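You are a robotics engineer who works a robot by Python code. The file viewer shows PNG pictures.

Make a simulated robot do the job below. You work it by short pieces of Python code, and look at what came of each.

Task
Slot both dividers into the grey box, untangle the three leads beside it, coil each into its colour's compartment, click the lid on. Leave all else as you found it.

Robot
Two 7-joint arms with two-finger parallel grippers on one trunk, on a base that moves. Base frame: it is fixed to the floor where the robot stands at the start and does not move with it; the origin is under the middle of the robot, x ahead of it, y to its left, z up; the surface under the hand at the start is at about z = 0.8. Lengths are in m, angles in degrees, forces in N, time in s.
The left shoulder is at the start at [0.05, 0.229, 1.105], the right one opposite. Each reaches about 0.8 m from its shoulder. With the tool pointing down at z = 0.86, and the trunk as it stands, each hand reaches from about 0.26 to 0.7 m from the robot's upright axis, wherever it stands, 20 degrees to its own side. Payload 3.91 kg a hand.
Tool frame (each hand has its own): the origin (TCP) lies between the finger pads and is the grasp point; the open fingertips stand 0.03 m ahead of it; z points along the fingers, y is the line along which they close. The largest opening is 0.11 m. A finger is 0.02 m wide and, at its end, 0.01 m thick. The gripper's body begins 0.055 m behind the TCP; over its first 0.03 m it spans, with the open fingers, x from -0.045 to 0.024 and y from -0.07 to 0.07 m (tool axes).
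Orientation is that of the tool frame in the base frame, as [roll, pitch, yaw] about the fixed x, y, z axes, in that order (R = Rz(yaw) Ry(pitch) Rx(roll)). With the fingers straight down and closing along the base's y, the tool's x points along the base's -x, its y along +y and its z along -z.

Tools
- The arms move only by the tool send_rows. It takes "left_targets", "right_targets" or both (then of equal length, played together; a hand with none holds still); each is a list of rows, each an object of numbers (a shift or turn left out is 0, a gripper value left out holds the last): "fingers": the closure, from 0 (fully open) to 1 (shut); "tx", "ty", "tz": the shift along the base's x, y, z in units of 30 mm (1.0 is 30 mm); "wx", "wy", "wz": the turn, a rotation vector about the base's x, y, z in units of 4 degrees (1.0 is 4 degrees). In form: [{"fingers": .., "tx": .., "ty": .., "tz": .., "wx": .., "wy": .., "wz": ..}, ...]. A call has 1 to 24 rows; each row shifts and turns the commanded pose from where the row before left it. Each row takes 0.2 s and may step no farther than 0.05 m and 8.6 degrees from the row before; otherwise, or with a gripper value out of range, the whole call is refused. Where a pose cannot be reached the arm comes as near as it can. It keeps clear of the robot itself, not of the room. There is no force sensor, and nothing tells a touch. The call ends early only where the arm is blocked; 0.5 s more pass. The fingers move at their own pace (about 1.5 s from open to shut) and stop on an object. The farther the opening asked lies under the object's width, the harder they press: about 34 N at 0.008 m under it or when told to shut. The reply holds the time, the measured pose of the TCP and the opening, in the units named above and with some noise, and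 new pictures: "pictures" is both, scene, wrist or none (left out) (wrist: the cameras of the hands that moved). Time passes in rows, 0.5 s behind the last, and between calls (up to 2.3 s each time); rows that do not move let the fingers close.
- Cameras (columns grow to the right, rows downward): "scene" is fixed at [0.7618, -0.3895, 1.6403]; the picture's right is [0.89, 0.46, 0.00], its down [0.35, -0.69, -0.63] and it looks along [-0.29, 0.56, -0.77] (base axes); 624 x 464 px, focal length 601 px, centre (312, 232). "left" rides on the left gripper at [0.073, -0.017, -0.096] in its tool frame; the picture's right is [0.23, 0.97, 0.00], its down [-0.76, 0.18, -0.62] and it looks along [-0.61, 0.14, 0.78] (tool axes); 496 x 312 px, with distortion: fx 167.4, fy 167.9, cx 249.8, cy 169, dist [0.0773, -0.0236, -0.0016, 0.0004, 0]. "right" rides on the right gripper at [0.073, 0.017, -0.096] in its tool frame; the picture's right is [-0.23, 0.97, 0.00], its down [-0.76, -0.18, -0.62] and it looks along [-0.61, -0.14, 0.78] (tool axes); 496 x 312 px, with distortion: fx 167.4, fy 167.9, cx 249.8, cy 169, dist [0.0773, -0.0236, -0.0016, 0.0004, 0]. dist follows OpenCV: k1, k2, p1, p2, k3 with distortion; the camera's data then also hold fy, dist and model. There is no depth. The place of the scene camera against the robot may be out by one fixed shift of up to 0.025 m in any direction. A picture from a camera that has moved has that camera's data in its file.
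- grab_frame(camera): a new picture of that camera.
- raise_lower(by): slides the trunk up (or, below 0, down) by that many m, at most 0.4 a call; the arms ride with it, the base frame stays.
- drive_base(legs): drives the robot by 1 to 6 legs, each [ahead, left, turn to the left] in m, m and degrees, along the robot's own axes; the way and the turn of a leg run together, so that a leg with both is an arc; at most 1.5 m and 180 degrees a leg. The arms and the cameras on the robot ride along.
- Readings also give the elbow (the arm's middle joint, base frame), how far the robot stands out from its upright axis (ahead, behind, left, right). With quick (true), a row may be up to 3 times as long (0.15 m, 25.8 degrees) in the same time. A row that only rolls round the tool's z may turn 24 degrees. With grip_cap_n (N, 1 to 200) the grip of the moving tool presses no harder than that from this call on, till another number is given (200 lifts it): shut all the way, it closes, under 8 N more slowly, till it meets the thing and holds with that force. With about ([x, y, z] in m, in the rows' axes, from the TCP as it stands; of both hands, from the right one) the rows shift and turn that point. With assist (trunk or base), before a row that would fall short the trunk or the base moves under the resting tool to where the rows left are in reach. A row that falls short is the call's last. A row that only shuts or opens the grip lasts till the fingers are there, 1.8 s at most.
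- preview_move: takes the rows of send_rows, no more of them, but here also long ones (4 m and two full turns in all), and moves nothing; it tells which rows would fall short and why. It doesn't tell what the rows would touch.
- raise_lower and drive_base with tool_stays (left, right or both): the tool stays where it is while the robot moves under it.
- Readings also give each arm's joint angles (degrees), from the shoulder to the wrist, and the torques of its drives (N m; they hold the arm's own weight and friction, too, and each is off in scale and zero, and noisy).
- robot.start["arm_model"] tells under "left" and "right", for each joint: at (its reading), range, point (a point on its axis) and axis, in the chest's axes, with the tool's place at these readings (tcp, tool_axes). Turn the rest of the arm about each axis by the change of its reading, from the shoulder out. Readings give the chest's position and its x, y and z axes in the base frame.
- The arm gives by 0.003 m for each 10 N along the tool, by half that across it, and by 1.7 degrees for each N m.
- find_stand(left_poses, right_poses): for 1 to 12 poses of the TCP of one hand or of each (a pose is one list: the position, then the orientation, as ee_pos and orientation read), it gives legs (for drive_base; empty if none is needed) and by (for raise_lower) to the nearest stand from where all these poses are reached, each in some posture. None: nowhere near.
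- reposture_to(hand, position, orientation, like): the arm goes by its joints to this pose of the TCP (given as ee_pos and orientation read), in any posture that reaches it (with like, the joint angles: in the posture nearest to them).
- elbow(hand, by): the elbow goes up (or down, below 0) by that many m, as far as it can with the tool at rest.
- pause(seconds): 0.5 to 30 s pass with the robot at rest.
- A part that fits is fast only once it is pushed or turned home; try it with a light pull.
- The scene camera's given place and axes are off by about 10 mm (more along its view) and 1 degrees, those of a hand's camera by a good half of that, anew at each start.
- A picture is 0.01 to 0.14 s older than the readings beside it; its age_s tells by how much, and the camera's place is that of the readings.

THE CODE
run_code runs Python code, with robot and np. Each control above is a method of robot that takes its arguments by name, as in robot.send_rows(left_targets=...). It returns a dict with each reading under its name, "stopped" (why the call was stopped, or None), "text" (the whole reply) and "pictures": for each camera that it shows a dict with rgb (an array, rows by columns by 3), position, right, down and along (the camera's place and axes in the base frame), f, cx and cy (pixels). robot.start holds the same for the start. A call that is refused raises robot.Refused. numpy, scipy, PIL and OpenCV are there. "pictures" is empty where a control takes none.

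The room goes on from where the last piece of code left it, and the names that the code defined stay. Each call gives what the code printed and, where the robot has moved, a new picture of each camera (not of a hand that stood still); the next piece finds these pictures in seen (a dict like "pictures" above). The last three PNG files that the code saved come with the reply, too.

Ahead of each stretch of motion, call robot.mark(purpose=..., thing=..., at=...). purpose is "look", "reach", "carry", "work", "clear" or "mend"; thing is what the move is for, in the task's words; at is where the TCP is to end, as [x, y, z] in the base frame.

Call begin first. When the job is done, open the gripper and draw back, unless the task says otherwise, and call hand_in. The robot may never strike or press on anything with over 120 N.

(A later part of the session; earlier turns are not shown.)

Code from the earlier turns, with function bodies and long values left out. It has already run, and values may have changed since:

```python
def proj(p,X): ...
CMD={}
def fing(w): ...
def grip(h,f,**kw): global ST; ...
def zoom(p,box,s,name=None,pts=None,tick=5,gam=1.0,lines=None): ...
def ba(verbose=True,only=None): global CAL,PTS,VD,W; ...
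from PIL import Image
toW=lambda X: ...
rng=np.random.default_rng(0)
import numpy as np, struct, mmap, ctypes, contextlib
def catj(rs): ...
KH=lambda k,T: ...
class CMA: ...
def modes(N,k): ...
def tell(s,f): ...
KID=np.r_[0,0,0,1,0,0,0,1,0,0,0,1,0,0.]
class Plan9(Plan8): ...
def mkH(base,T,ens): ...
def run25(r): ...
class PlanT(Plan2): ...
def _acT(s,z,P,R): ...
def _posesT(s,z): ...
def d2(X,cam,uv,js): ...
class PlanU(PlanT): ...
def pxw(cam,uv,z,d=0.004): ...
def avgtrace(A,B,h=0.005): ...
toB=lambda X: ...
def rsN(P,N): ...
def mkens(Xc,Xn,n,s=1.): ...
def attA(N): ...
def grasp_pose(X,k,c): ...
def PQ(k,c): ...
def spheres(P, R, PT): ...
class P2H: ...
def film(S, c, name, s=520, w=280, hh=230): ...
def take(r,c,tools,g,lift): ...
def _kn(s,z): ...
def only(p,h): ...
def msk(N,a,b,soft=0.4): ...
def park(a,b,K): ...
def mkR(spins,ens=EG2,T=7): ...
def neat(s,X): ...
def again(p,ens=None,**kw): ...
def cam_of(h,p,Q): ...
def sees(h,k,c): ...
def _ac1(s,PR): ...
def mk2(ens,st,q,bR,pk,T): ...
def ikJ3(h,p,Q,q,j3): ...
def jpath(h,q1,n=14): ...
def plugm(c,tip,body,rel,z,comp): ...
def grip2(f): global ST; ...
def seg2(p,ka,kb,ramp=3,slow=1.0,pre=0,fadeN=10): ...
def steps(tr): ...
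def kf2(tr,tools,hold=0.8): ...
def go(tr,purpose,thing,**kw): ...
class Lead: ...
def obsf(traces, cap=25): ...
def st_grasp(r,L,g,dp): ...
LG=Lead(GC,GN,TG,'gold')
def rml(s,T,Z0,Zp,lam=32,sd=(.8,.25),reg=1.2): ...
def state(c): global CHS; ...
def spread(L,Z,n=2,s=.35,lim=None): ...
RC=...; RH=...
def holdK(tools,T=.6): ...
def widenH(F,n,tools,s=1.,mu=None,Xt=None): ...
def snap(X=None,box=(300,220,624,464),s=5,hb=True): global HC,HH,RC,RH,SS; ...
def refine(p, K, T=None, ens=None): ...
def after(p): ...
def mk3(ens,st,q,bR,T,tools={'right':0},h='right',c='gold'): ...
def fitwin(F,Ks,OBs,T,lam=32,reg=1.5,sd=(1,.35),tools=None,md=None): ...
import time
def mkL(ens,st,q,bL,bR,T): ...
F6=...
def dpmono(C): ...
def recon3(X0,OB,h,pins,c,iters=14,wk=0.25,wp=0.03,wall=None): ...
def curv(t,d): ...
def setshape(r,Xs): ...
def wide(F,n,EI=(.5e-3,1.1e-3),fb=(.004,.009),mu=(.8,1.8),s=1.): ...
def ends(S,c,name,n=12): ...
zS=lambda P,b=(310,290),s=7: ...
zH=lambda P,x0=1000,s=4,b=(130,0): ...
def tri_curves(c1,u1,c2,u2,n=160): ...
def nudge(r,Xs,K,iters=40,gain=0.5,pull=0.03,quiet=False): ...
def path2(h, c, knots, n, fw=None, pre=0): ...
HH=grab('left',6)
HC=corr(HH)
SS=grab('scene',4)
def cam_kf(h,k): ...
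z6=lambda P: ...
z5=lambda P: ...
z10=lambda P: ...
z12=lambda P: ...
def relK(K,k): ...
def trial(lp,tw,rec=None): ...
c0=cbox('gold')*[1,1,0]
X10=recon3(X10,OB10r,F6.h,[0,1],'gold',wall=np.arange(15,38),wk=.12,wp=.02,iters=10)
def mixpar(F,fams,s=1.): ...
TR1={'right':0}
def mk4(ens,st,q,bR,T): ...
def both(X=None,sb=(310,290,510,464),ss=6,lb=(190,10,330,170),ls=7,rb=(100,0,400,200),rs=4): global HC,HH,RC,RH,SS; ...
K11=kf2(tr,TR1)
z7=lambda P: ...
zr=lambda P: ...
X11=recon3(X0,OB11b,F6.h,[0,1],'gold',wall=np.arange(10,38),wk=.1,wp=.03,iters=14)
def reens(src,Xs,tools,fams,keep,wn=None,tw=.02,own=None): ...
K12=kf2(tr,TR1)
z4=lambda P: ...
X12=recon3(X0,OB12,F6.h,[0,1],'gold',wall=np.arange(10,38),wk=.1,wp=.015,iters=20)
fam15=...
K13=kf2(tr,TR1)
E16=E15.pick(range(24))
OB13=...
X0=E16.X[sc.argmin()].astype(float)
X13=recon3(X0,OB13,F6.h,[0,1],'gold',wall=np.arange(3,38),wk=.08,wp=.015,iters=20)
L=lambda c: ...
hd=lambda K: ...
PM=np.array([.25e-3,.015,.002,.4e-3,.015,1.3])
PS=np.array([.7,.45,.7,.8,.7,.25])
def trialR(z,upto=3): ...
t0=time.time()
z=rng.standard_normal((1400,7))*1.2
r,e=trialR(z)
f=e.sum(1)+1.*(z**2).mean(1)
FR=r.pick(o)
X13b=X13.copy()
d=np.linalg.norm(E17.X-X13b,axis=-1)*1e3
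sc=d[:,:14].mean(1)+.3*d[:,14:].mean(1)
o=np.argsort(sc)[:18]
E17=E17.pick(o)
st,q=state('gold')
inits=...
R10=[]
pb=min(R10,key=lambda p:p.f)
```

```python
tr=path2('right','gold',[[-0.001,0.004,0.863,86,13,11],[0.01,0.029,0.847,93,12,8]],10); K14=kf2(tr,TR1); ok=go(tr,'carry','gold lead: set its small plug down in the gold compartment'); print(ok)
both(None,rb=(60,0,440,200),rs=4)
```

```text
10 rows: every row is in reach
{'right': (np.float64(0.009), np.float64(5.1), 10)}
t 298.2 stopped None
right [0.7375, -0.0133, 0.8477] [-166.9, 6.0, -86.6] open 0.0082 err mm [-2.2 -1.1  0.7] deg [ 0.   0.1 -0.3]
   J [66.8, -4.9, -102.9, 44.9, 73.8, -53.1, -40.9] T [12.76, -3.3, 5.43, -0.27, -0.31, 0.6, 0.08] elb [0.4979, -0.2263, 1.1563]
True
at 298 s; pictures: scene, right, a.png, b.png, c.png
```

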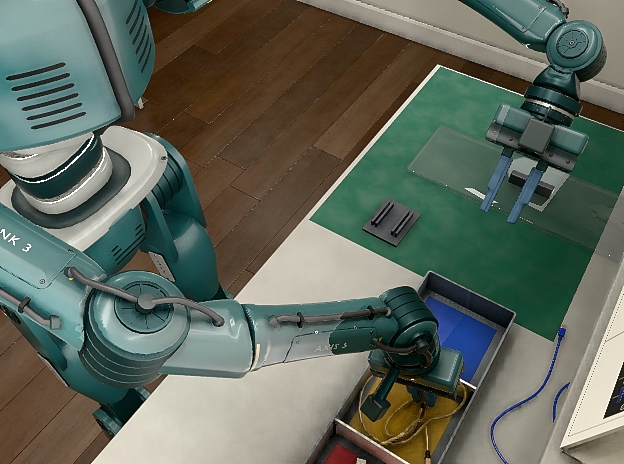

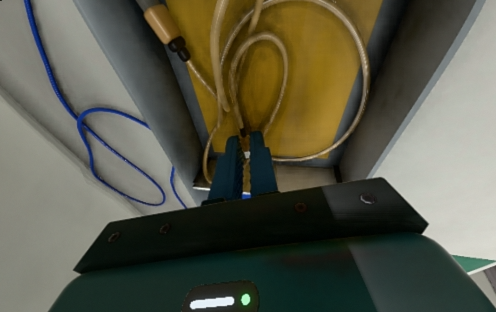

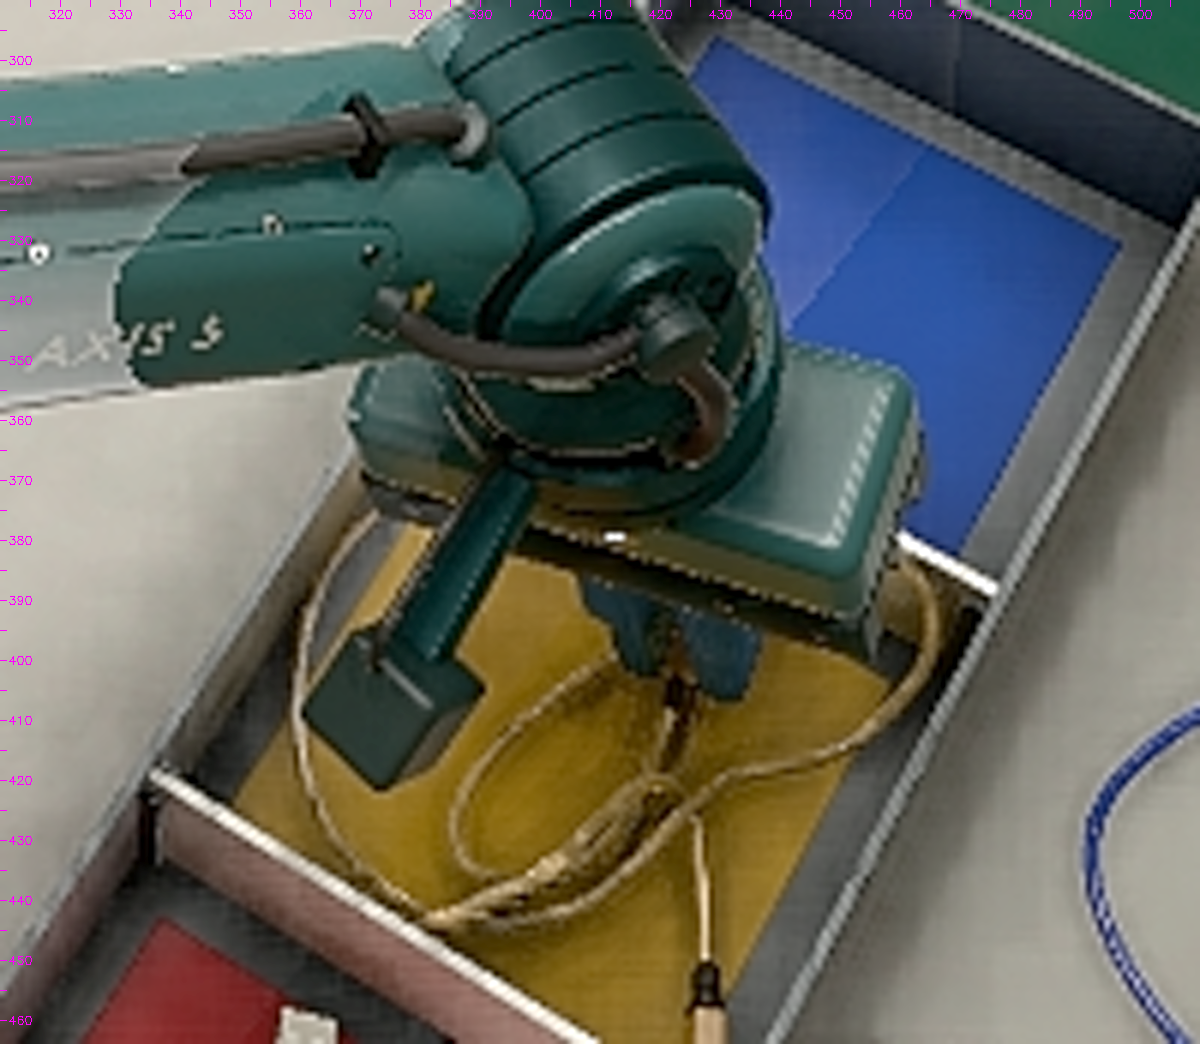

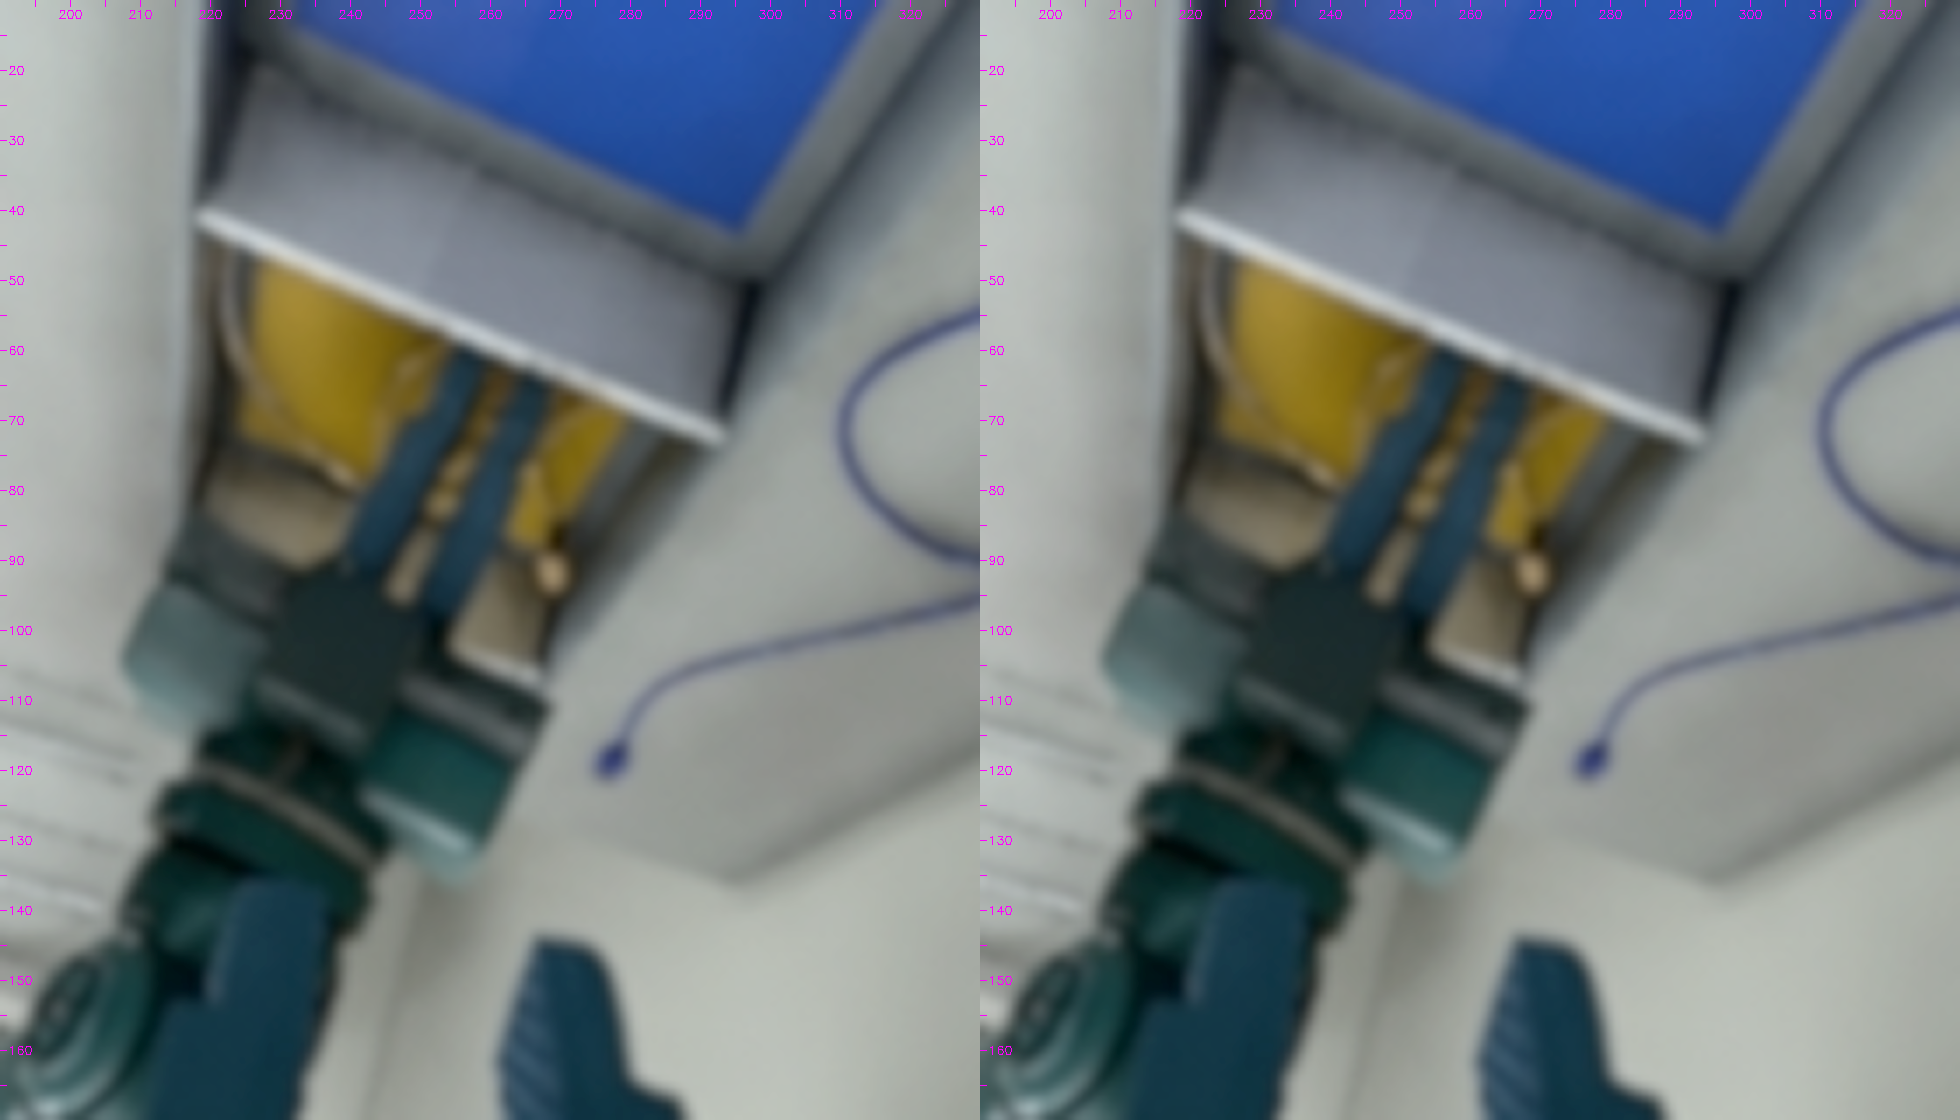

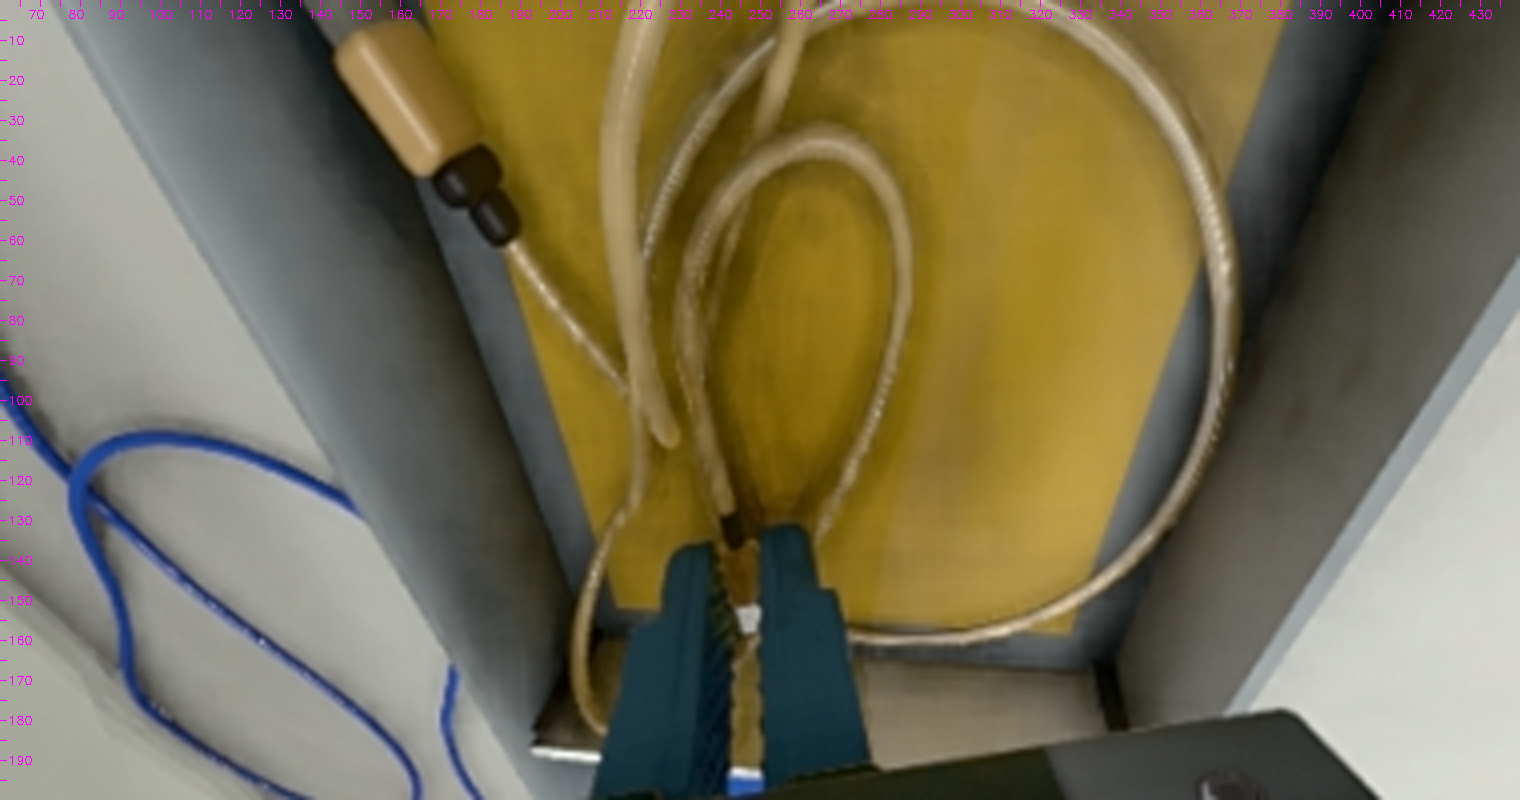

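```python
robot.mark(purpose='clear',thing='gold lead: small plug',at=(CMD['right'][0]+[0,0,.08]).round(3).tolist())
grip('right',fing(0.017))
tr=path2('right','gold',[[0.0,0.022,0.89,93,12,8],[-0.008,0.008,0.935,90,12,6]],7); ok=go(tr,'clear','gold lead: small plug')
both(None,rb=(100,0,400,200),rs=5)
```

```text
t 298.8 stopped None
right [0.7374, -0.0131, 0.8477] [-166.9, 6.0, -86.6] open 0.0172 err mm [-2.3 -0.9  0.7] deg [ 0.   0.1 -0.3]
   J [66.8, -4.9, -102.9, 44.9, 73.8, -53.1, -40.9] T [13.52, -2.6, 5.47, -0.46, -0.38, 0.49, 0.08] elb [0.4979, -0.2263, 1.1563]
7 rows: every row is in reach
{'right': (np.float64(0.019), np.float64(1.4), 7)}
t 300.6 stopped None
right [0.7206, -0.0316, 0.9358] [-167.2, 4.9, -89.7] open 0.0172 err mm [ 1.  -0.4  0.8] deg [ 0.2 -0.2 -0.2]
   J [77.7, 5.5, -102.1, 68.6, 73.7, -62.9, -26.9] T [13.39, -1.6, 7.8, -1.16, -0.37, 0.28, -0.01] elb [0.5154, -0.2858, 1.2075]
at 301 s; pictures: scene, right, a.png, b.png, c.png
```

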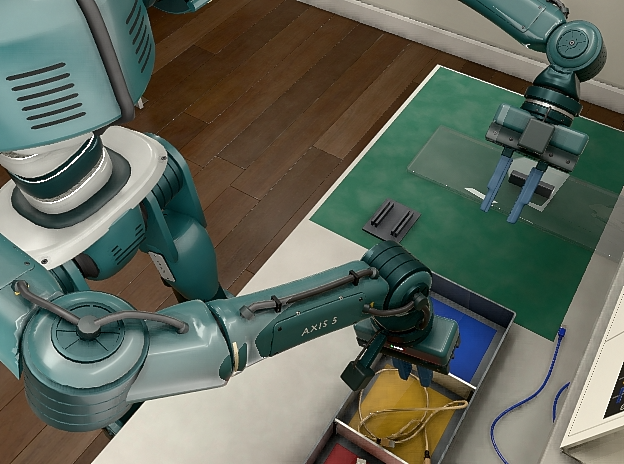

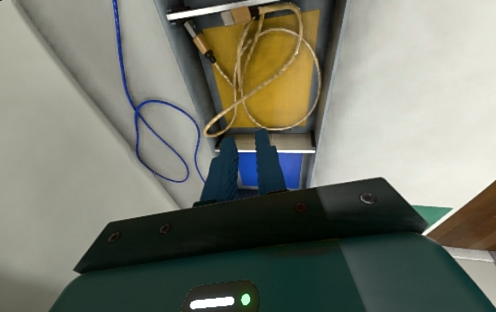

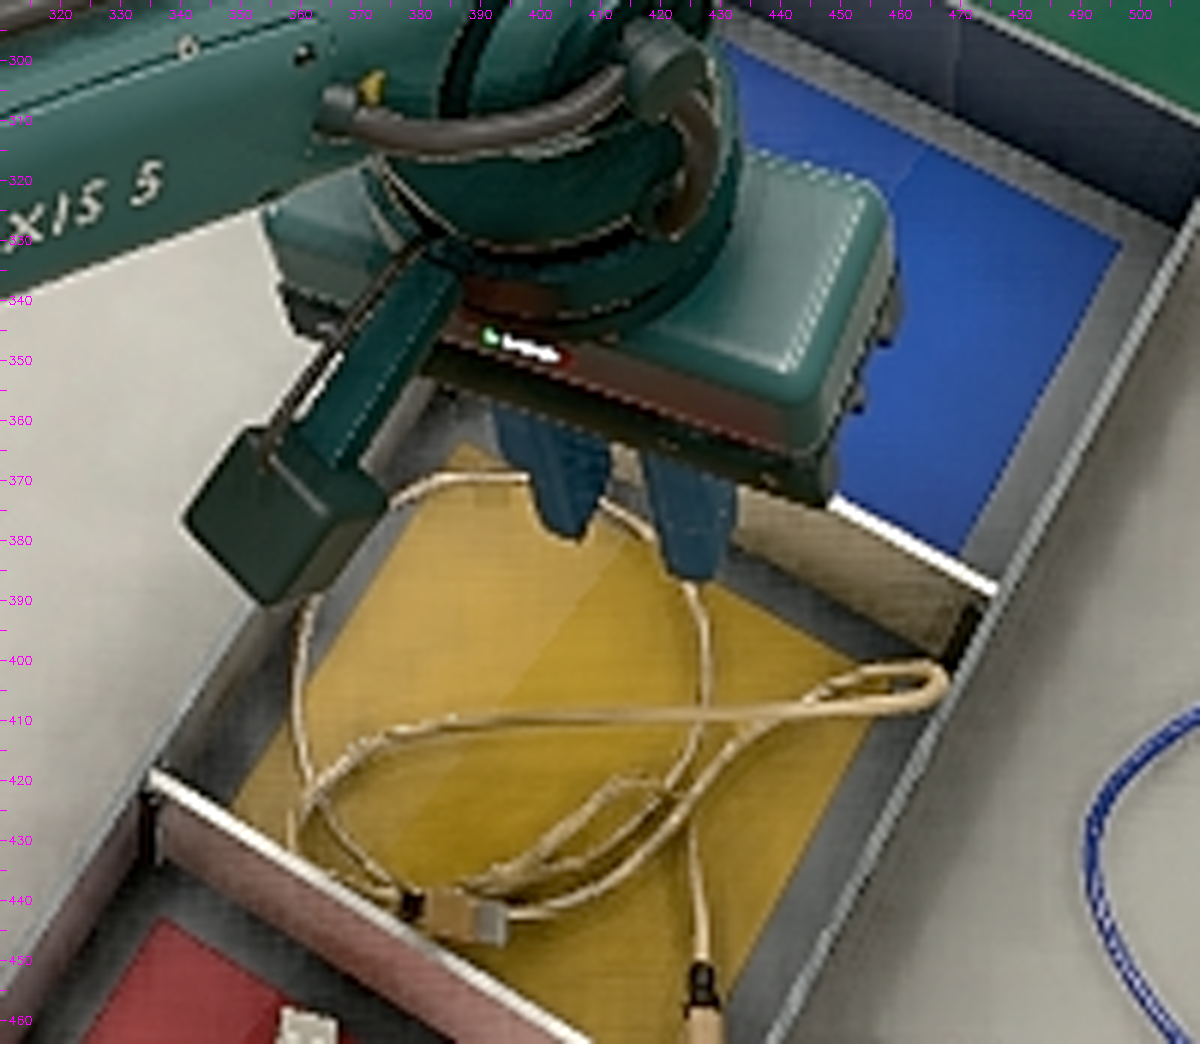

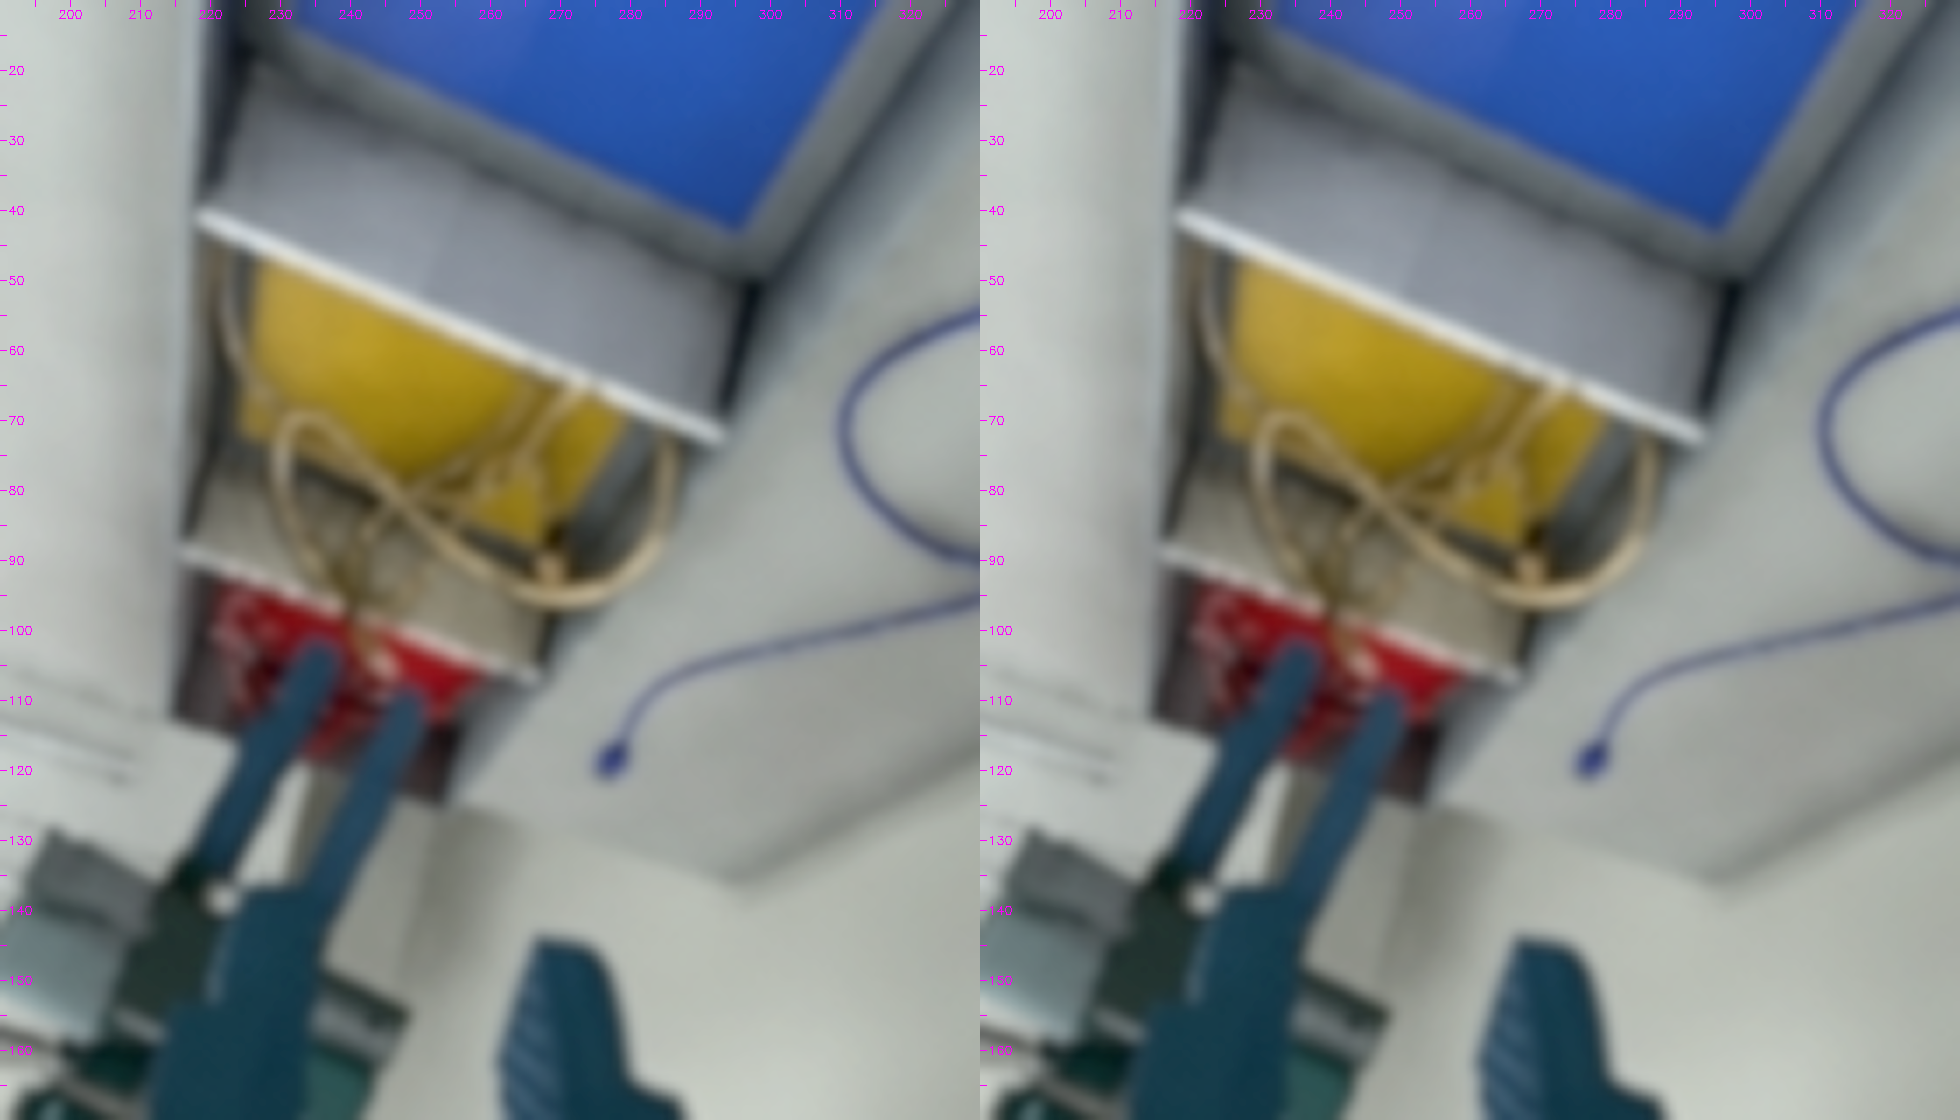

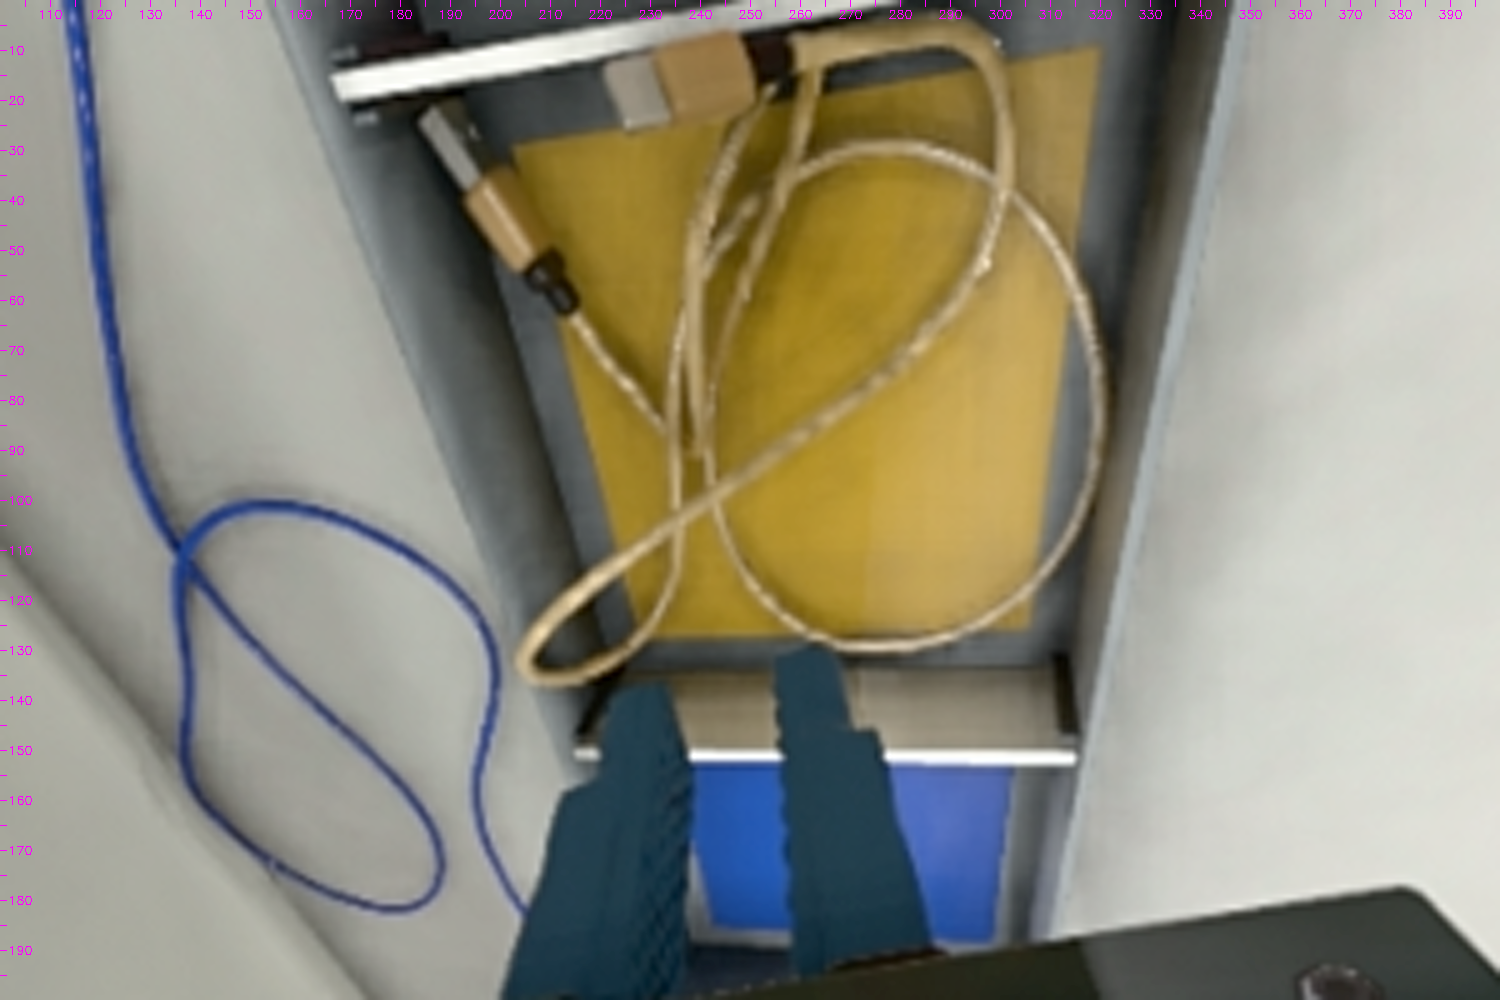

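```python
OB15=[(W['S'],z6([(505,925),(450,915),(410,905),(350,893),(300,860),(293,820),(320,775),(380,738),(460,720),(600,714),(750,713),(880,708),(930,700),(942,683),(915,665),(860,672),(800,702),(740,740),(700,795),(650,860),(590,900),(520,915)]),(0,19),1),
      (W['S'],z6([(390,895),(340,835),(305,770),(298,690),(315,610),(420,490),(480,478),(630,520),(703,620),(706,700),(690,760),(660,800),(600,845),(520,880)]),(16,31),1),(W['S'],z6([(490,882),(550,840),(620,782),(660,790),(690,830),(700,950),(704,1030)]),(30,37),1),
      (HC,z7([(392,672),(370,645),(350,610),(315,560),(285,500),(283,440),(308,418),(350,445),(410,510),(480,570),(560,598),(630,575),(665,510),(665,440)]),(0,13),1),(HC,z7([(580,390),(540,440),(510,475)]),(11,17),1),(HC,z7([(510,420),(470,470),(410,500),(365,540),(355,585),(385,610),(420,580)]),(25,34),.7),
      (RC,z5([(612,97),(700,78),(770,60),(860,48),(950,38),(990,70),(1005,160),(985,260),(920,345),(820,425),(700,505),(600,575),(535,640),(530,672),(580,675),(640,640),(675,570),(675,470),(672,370),(700,275),(750,210),(820,163),(910,148),(1000,185),(1070,270),(1100,380),(1090,490),(1040,585),(960,632),(880,648),(780,620),(725,540),(708,440),(730,330),(775,210),(812,90)]),(0,31),1),
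      (RC,z5([(770,90),(720,170),(697,260),(697,400),(697,455),(665,425),(620,375),(570,310),(500,220),(430,120)]),(30,37),1)]
X0=X13b.copy(); X0[:14]=np.array([[0.012,-0.056,.868],[-0.008,-0.058,.858],[-0.028,-0.058,.845],[-0.042,-0.048,.827],[-0.04,-0.027,.817],[-0.024,-0.012,.828],[-0.005,0.0,.843],[0.016,0.01,.856],[0.04,0.02,.863],[0.06,0.032,.855],[0.065,0.045,.835],[0.055,0.05,.813],[0.04,0.035,.805],[0.034,0.012,.81]])+c0
X15=recon3(X0,OB15,F6.h,[],'gold',wall=np.arange(3,38),wk=.08,wp=.012,iters=20)
print(obsf(OB15)(X15[None]),np.c_[np.arange(38),X15-c0].round(3))
L=lambda c:[proj(c,toW(X15))]
Image.fromarray(np.hstack([zoom(SS,(340,350,490,464),6,gam=.8,lines=L(W['S'])),np.pad(zoom(HH,(205,25,300,120),7,gam=.8,lines=L(HC)),((0,19),(0,0),(0,0)))])).save('a.png'); Image.fromarray(zoom(RH,(160,0,340,160),7,gam=.8,lines=L(RC))).save('b.png')
```

```text
[1.901] [[ 0.     0.014 -0.066  0.865]
 [ 1.    -0.005 -0.066  0.848]
 [ 2.    -0.026 -0.065  0.833]
 [ 3.    -0.042 -0.052  0.819]
 [ 4.    -0.038 -0.027  0.813]
 [ 5.    -0.019 -0.014  0.825]
 [ 6.     0.    -0.008  0.841]
 [ 7.     0.021 -0.001  0.854]
 [ 8.     0.043  0.01   0.862]
 [ 9.     0.063  0.026  0.861]
 [10.     0.066  0.044  0.844]
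 [11.     0.053  0.05   0.822]
 [12.     0.04   0.036  0.805]
 [13.     0.034  0.017  0.821]
 [14.     0.031 -0.003  0.805]
 [15.     0.028 -0.025  0.818]
 [16.     0.016 -0.042  0.832]
 [17.    -0.005 -0.051  0.819]
 [18.    -0.025 -0.049  0.804]
 [19.    -0.047 -0.036  0.804]
 [20.    -0.062 -0.015  0.807]
 [21.    -0.067  0.01   0.806]
 [22.    -0.063  0.035  0.805]
 [23.    -0.044  0.052  0.808]
 [24.    -0.019  0.056  0.813]
 [25.     0.005  0.049  0.815]
 [26.     0.022  0.029  0.813]
 [27.     0.025  0.004  0.81 ]
 [28.     0.016 -0.02   0.81 ]
 [29.     0.003 -0.042  0.811]
 [30.    -0.009 -0.063  0.821]
 [31.    -0.002 -0.06   0.845]
 [32.     0.011 -0.038  0.849]
 [33.     0.016 -0.016  0.838]
 [34.     0.025 -0.001  0.819]
 [35.     0.043 -0.017  0.811]
 [36.     0.055 -0.039  0.814]
 [37.     0.065 -0.062  0.82 ]]
at 301 s; pictures: a.png, b.png
```

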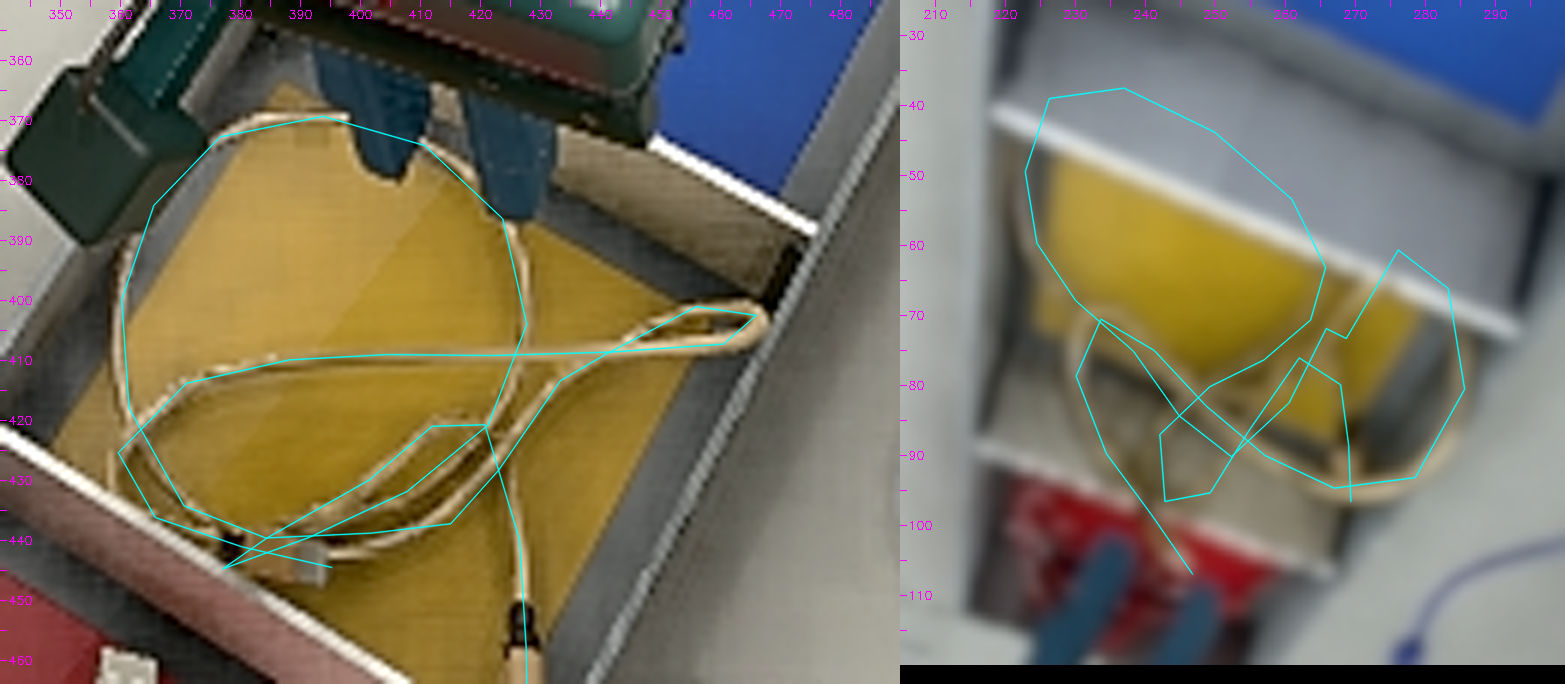

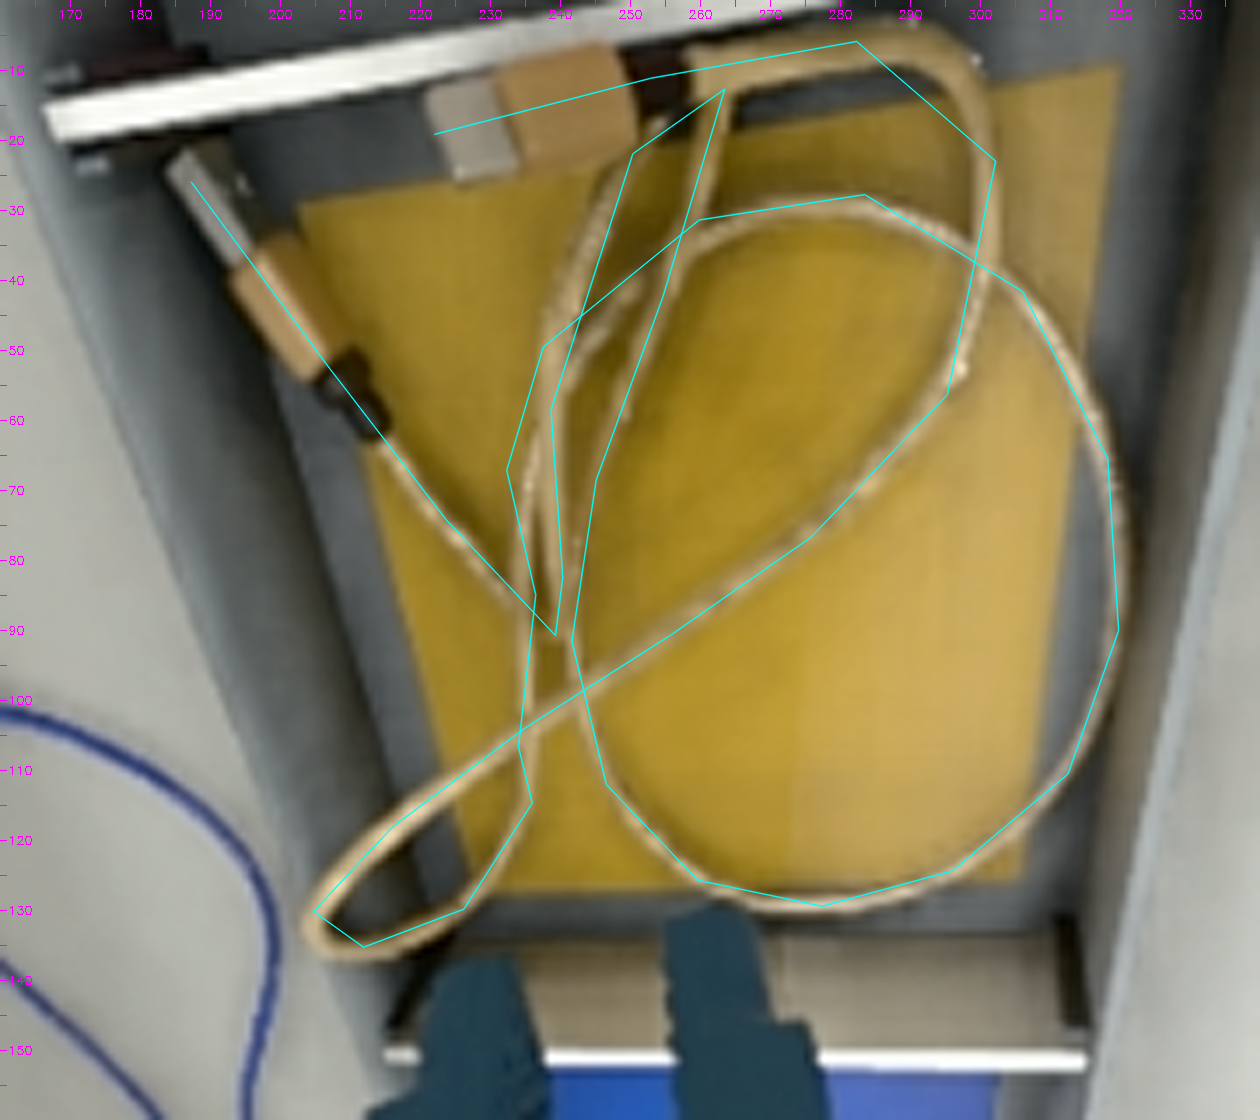

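```python
X15s=X15.copy(); X15s[12:19]=np.array([[0.043,0.04,.806],[0.036,0.018,.808],[0.032,-0.005,.816],[0.027,-0.027,.82],[0.015,-0.046,.818],[-0.005,-0.053,.812],[-0.028,-0.05,.806]])+c0; X15s[22:29,2]=.805; X15s[35:,2]=.808
X15s=recon3(X15s,[o for o in OB15[:1]],F6.h,[],'gold',wall=np.arange(3,38),wk=.5,wp=.3,iters=2)
KR14=relK(K14,0); ON=LG.On.copy()
PM=np.array([.45e-3,.006,.003,.5e-3,.008,.9,1.0,1.0,9]); PS=np.array([.6,.7,.7,.8,1.0,.3,.2,.9,.4])
def pnudge(r,Xs,K,n):
    for it in range(n):
        dO=setshape(r,Xs); r.n('O0')[:,:r.N-1]+=dO; dO[...,2]=0; r.n('Oi')[:,24:36]+=.4*np.clip(dO[:,24:],-.06,.06); r.run(*K)
def trialR(z,rec=None):
    n=len(z); v=PM*np.exp(PS*z[:,:9]); r=F6.pick(np.zeros(n,int)); par=r.par.copy(); par[:,[0,1,2,3,4,8]]=v[:,:6]; par[:,11]=v[:,7]; par[:,10]=v[:,8]; par[:,2]=np.minimum(par[:,2],.0105); r.setpar(par); r.n('off')[:,-2:]=0.2; r.free(1); setshape(r,X10)
    O=curv(r.n('t')[:,:37].astype(float),r.n('d')[:,:37].astype(float)); r.n('O0')[:,:36]=O; r.n('Oi')[:]=ON*v[:,6,None,None]; r.n('Oi')[:,24:36]=O[:,24:]; md=modes(37,12)[:7]; r.n('Oi')[:,:36,0]+=.07*z[:,10:17]@md; r.n('Oi')[:,:36,1]+=.05*z[:,17:24]@md; r.n('Oi')[:,:18,2]+=.03*z[:,9:10]; e=[]
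    sc=lambda Xe:(lambda d:d[:,:14].mean(1)+.3*d[:,14:30].mean(1))(np.linalg.norm(r.X-Xe,axis=-1)*1e3)/1.3
    for Xs,K,Xe in ((X10,K11,X11),(X11,K12,X12),(X12,K13,X13b),(X13b,K14,None)):
        pnudge(r,Xs,hd(K),4); r.run(*K)
        if Xe is not None: e.append(sc(Xe))
        if rec is not None: rec.append(r.X.copy())
    r.free(0); r.run(*KR14); e.append(sc(X15s))
    if rec is not None: rec.append(r.X.copy())
    K=[KH(KID,.2)]*2; pnudge(r,X15s,K,4); r.run(KH(KID,.8),KH(KID,.8)); e.append(sc(X15s))
    return r,np.nan_to_num(np.array(e).T,nan=99)
t0=time.time(); Es=[CMA(np.zeros(24),1,64) for _ in range(2)]; Es[1].m[[0,1,2]]=[1.0,-.7,1.5]; keep=[]; T_=150
while time.time()-t0<T_:
    for e in Es: e.sig*=np.interp(time.time()-t0,[0,T_],(1.1,.45))/e.sd.mean()
    z=np.vstack([e.ask() for e in Es]); r,e=trialR(z); f=e.sum(1)+3*(z**2).mean(1)
    for m in range(2): tell(Es[m],f[m*64:m*64+64])
    for j in np.argsort(f)[:6]: keep.append((f[j],e[j],z[j],r.pick([j]),j//64))
keep.sort(key=lambda a:a[0]); FG=catj([k[3] for k in keep[:24]]); ZG=np.array([k[2] for k in keep[:24]]); print(Es[0].it)
for k in keep[:16]: print(k[4],k[1].round(1),(PM*np.exp(PS*k[2][:9])*[1e3,1e3,1e3,1e3,1e3,1,1,1,1]).round(2),k[2][9].round(1))
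rec=[]; trialR(ZG[:3],rec); film(np.concatenate([np.array(rec),np.array([X11,X12,X13b,X13b,X15s])[:,None]],1),'gold','a.png')
```

```text
34
1 [13.5  6.8 11.3 13.3  4.4] [ 1.67 29.39  4.4   5.32 48.24  0.39  0.94  3.12  8.2 ] -1.8
1 [17.   5.6 10.7 16.1  3.9] [ 1.42 30.58  3.93  6.01 24.99  0.47  0.82  1.86 11.37] -1.0
1 [15.5  7.1 10.6 14.7  3.5] [ 1.55 44.54  5.52  3.82 86.29  0.35  0.9   3.75  6.67] -1.1
0 [14.5  6.7 11.  15.7  7.8] [ 0.46 23.52  2.49  1.82 66.83  0.48  1.03  0.94  7.04] -1.6
1 [12.8  7.1 12.6 15.8  5.3] [ 0.77 22.64  1.89  1.02 37.25  0.52  0.97  0.34  7.22] -0.5
0 [12.   6.5 11.5 13.6 12.7] [  0.49  15.67   2.14   1.41 117.78   0.43   0.93   0.36  10.53] -2.1
0 [14.4  5.8 13.  18.7  4.4] [ 0.79 25.9   3.61  1.13 77.86  0.4   0.88  1.48  7.39] -1.5
0 [11.8  5.3 10.7 16.1 12.1] [  0.47  19.75   2.51   1.34 187.85   0.44   0.86   0.71   9.44] -1.8
0 [12.7  7.5 11.5 17.9  7.6] [  0.45  15.35   2.54   1.34 128.22   0.51   0.8    0.92  10.04] -0.9
0 [11.5  6.6 11.7 21.5  5.1] [  0.72  14.6    2.75   1.78 109.37   0.48   0.91   0.73   8.45] -2.5
1 [13.9  6.3 11.7 18.8  3.9] [ 1.73 32.78  4.08  5.9  68.73  0.44  1.    3.8  11.69] -1.1
0 [18.   5.5 12.3 14.1  7. ] [ 0.61 18.19  2.21  2.4  54.51  0.5   0.96  0.58  8.76] -1.2
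1 [13.4  5.9 12.6 17.4  5.8] [ 0.99 24.03  2.97  2.33 62.52  0.31  0.91  2.66  9.75] -0.9
0 [14.1  5.5 12.9 15.5  8.2] [  0.44  17.46   2.57   1.31 138.94   0.53   0.88   1.58   6.55] -2.2
0 [11.4  7.7 13.7 16.3  7.8] [  0.44  20.49   1.9    0.99 130.91   0.6    1.03   0.62   7.25] -1.2
1 [18.1  6.9 11.5 13.5  3.2] [ 2.01 42.8   5.99  9.06 91.22  0.34  0.95  0.92  7.53] -0.3
at 301 s; pictures: a.png
```

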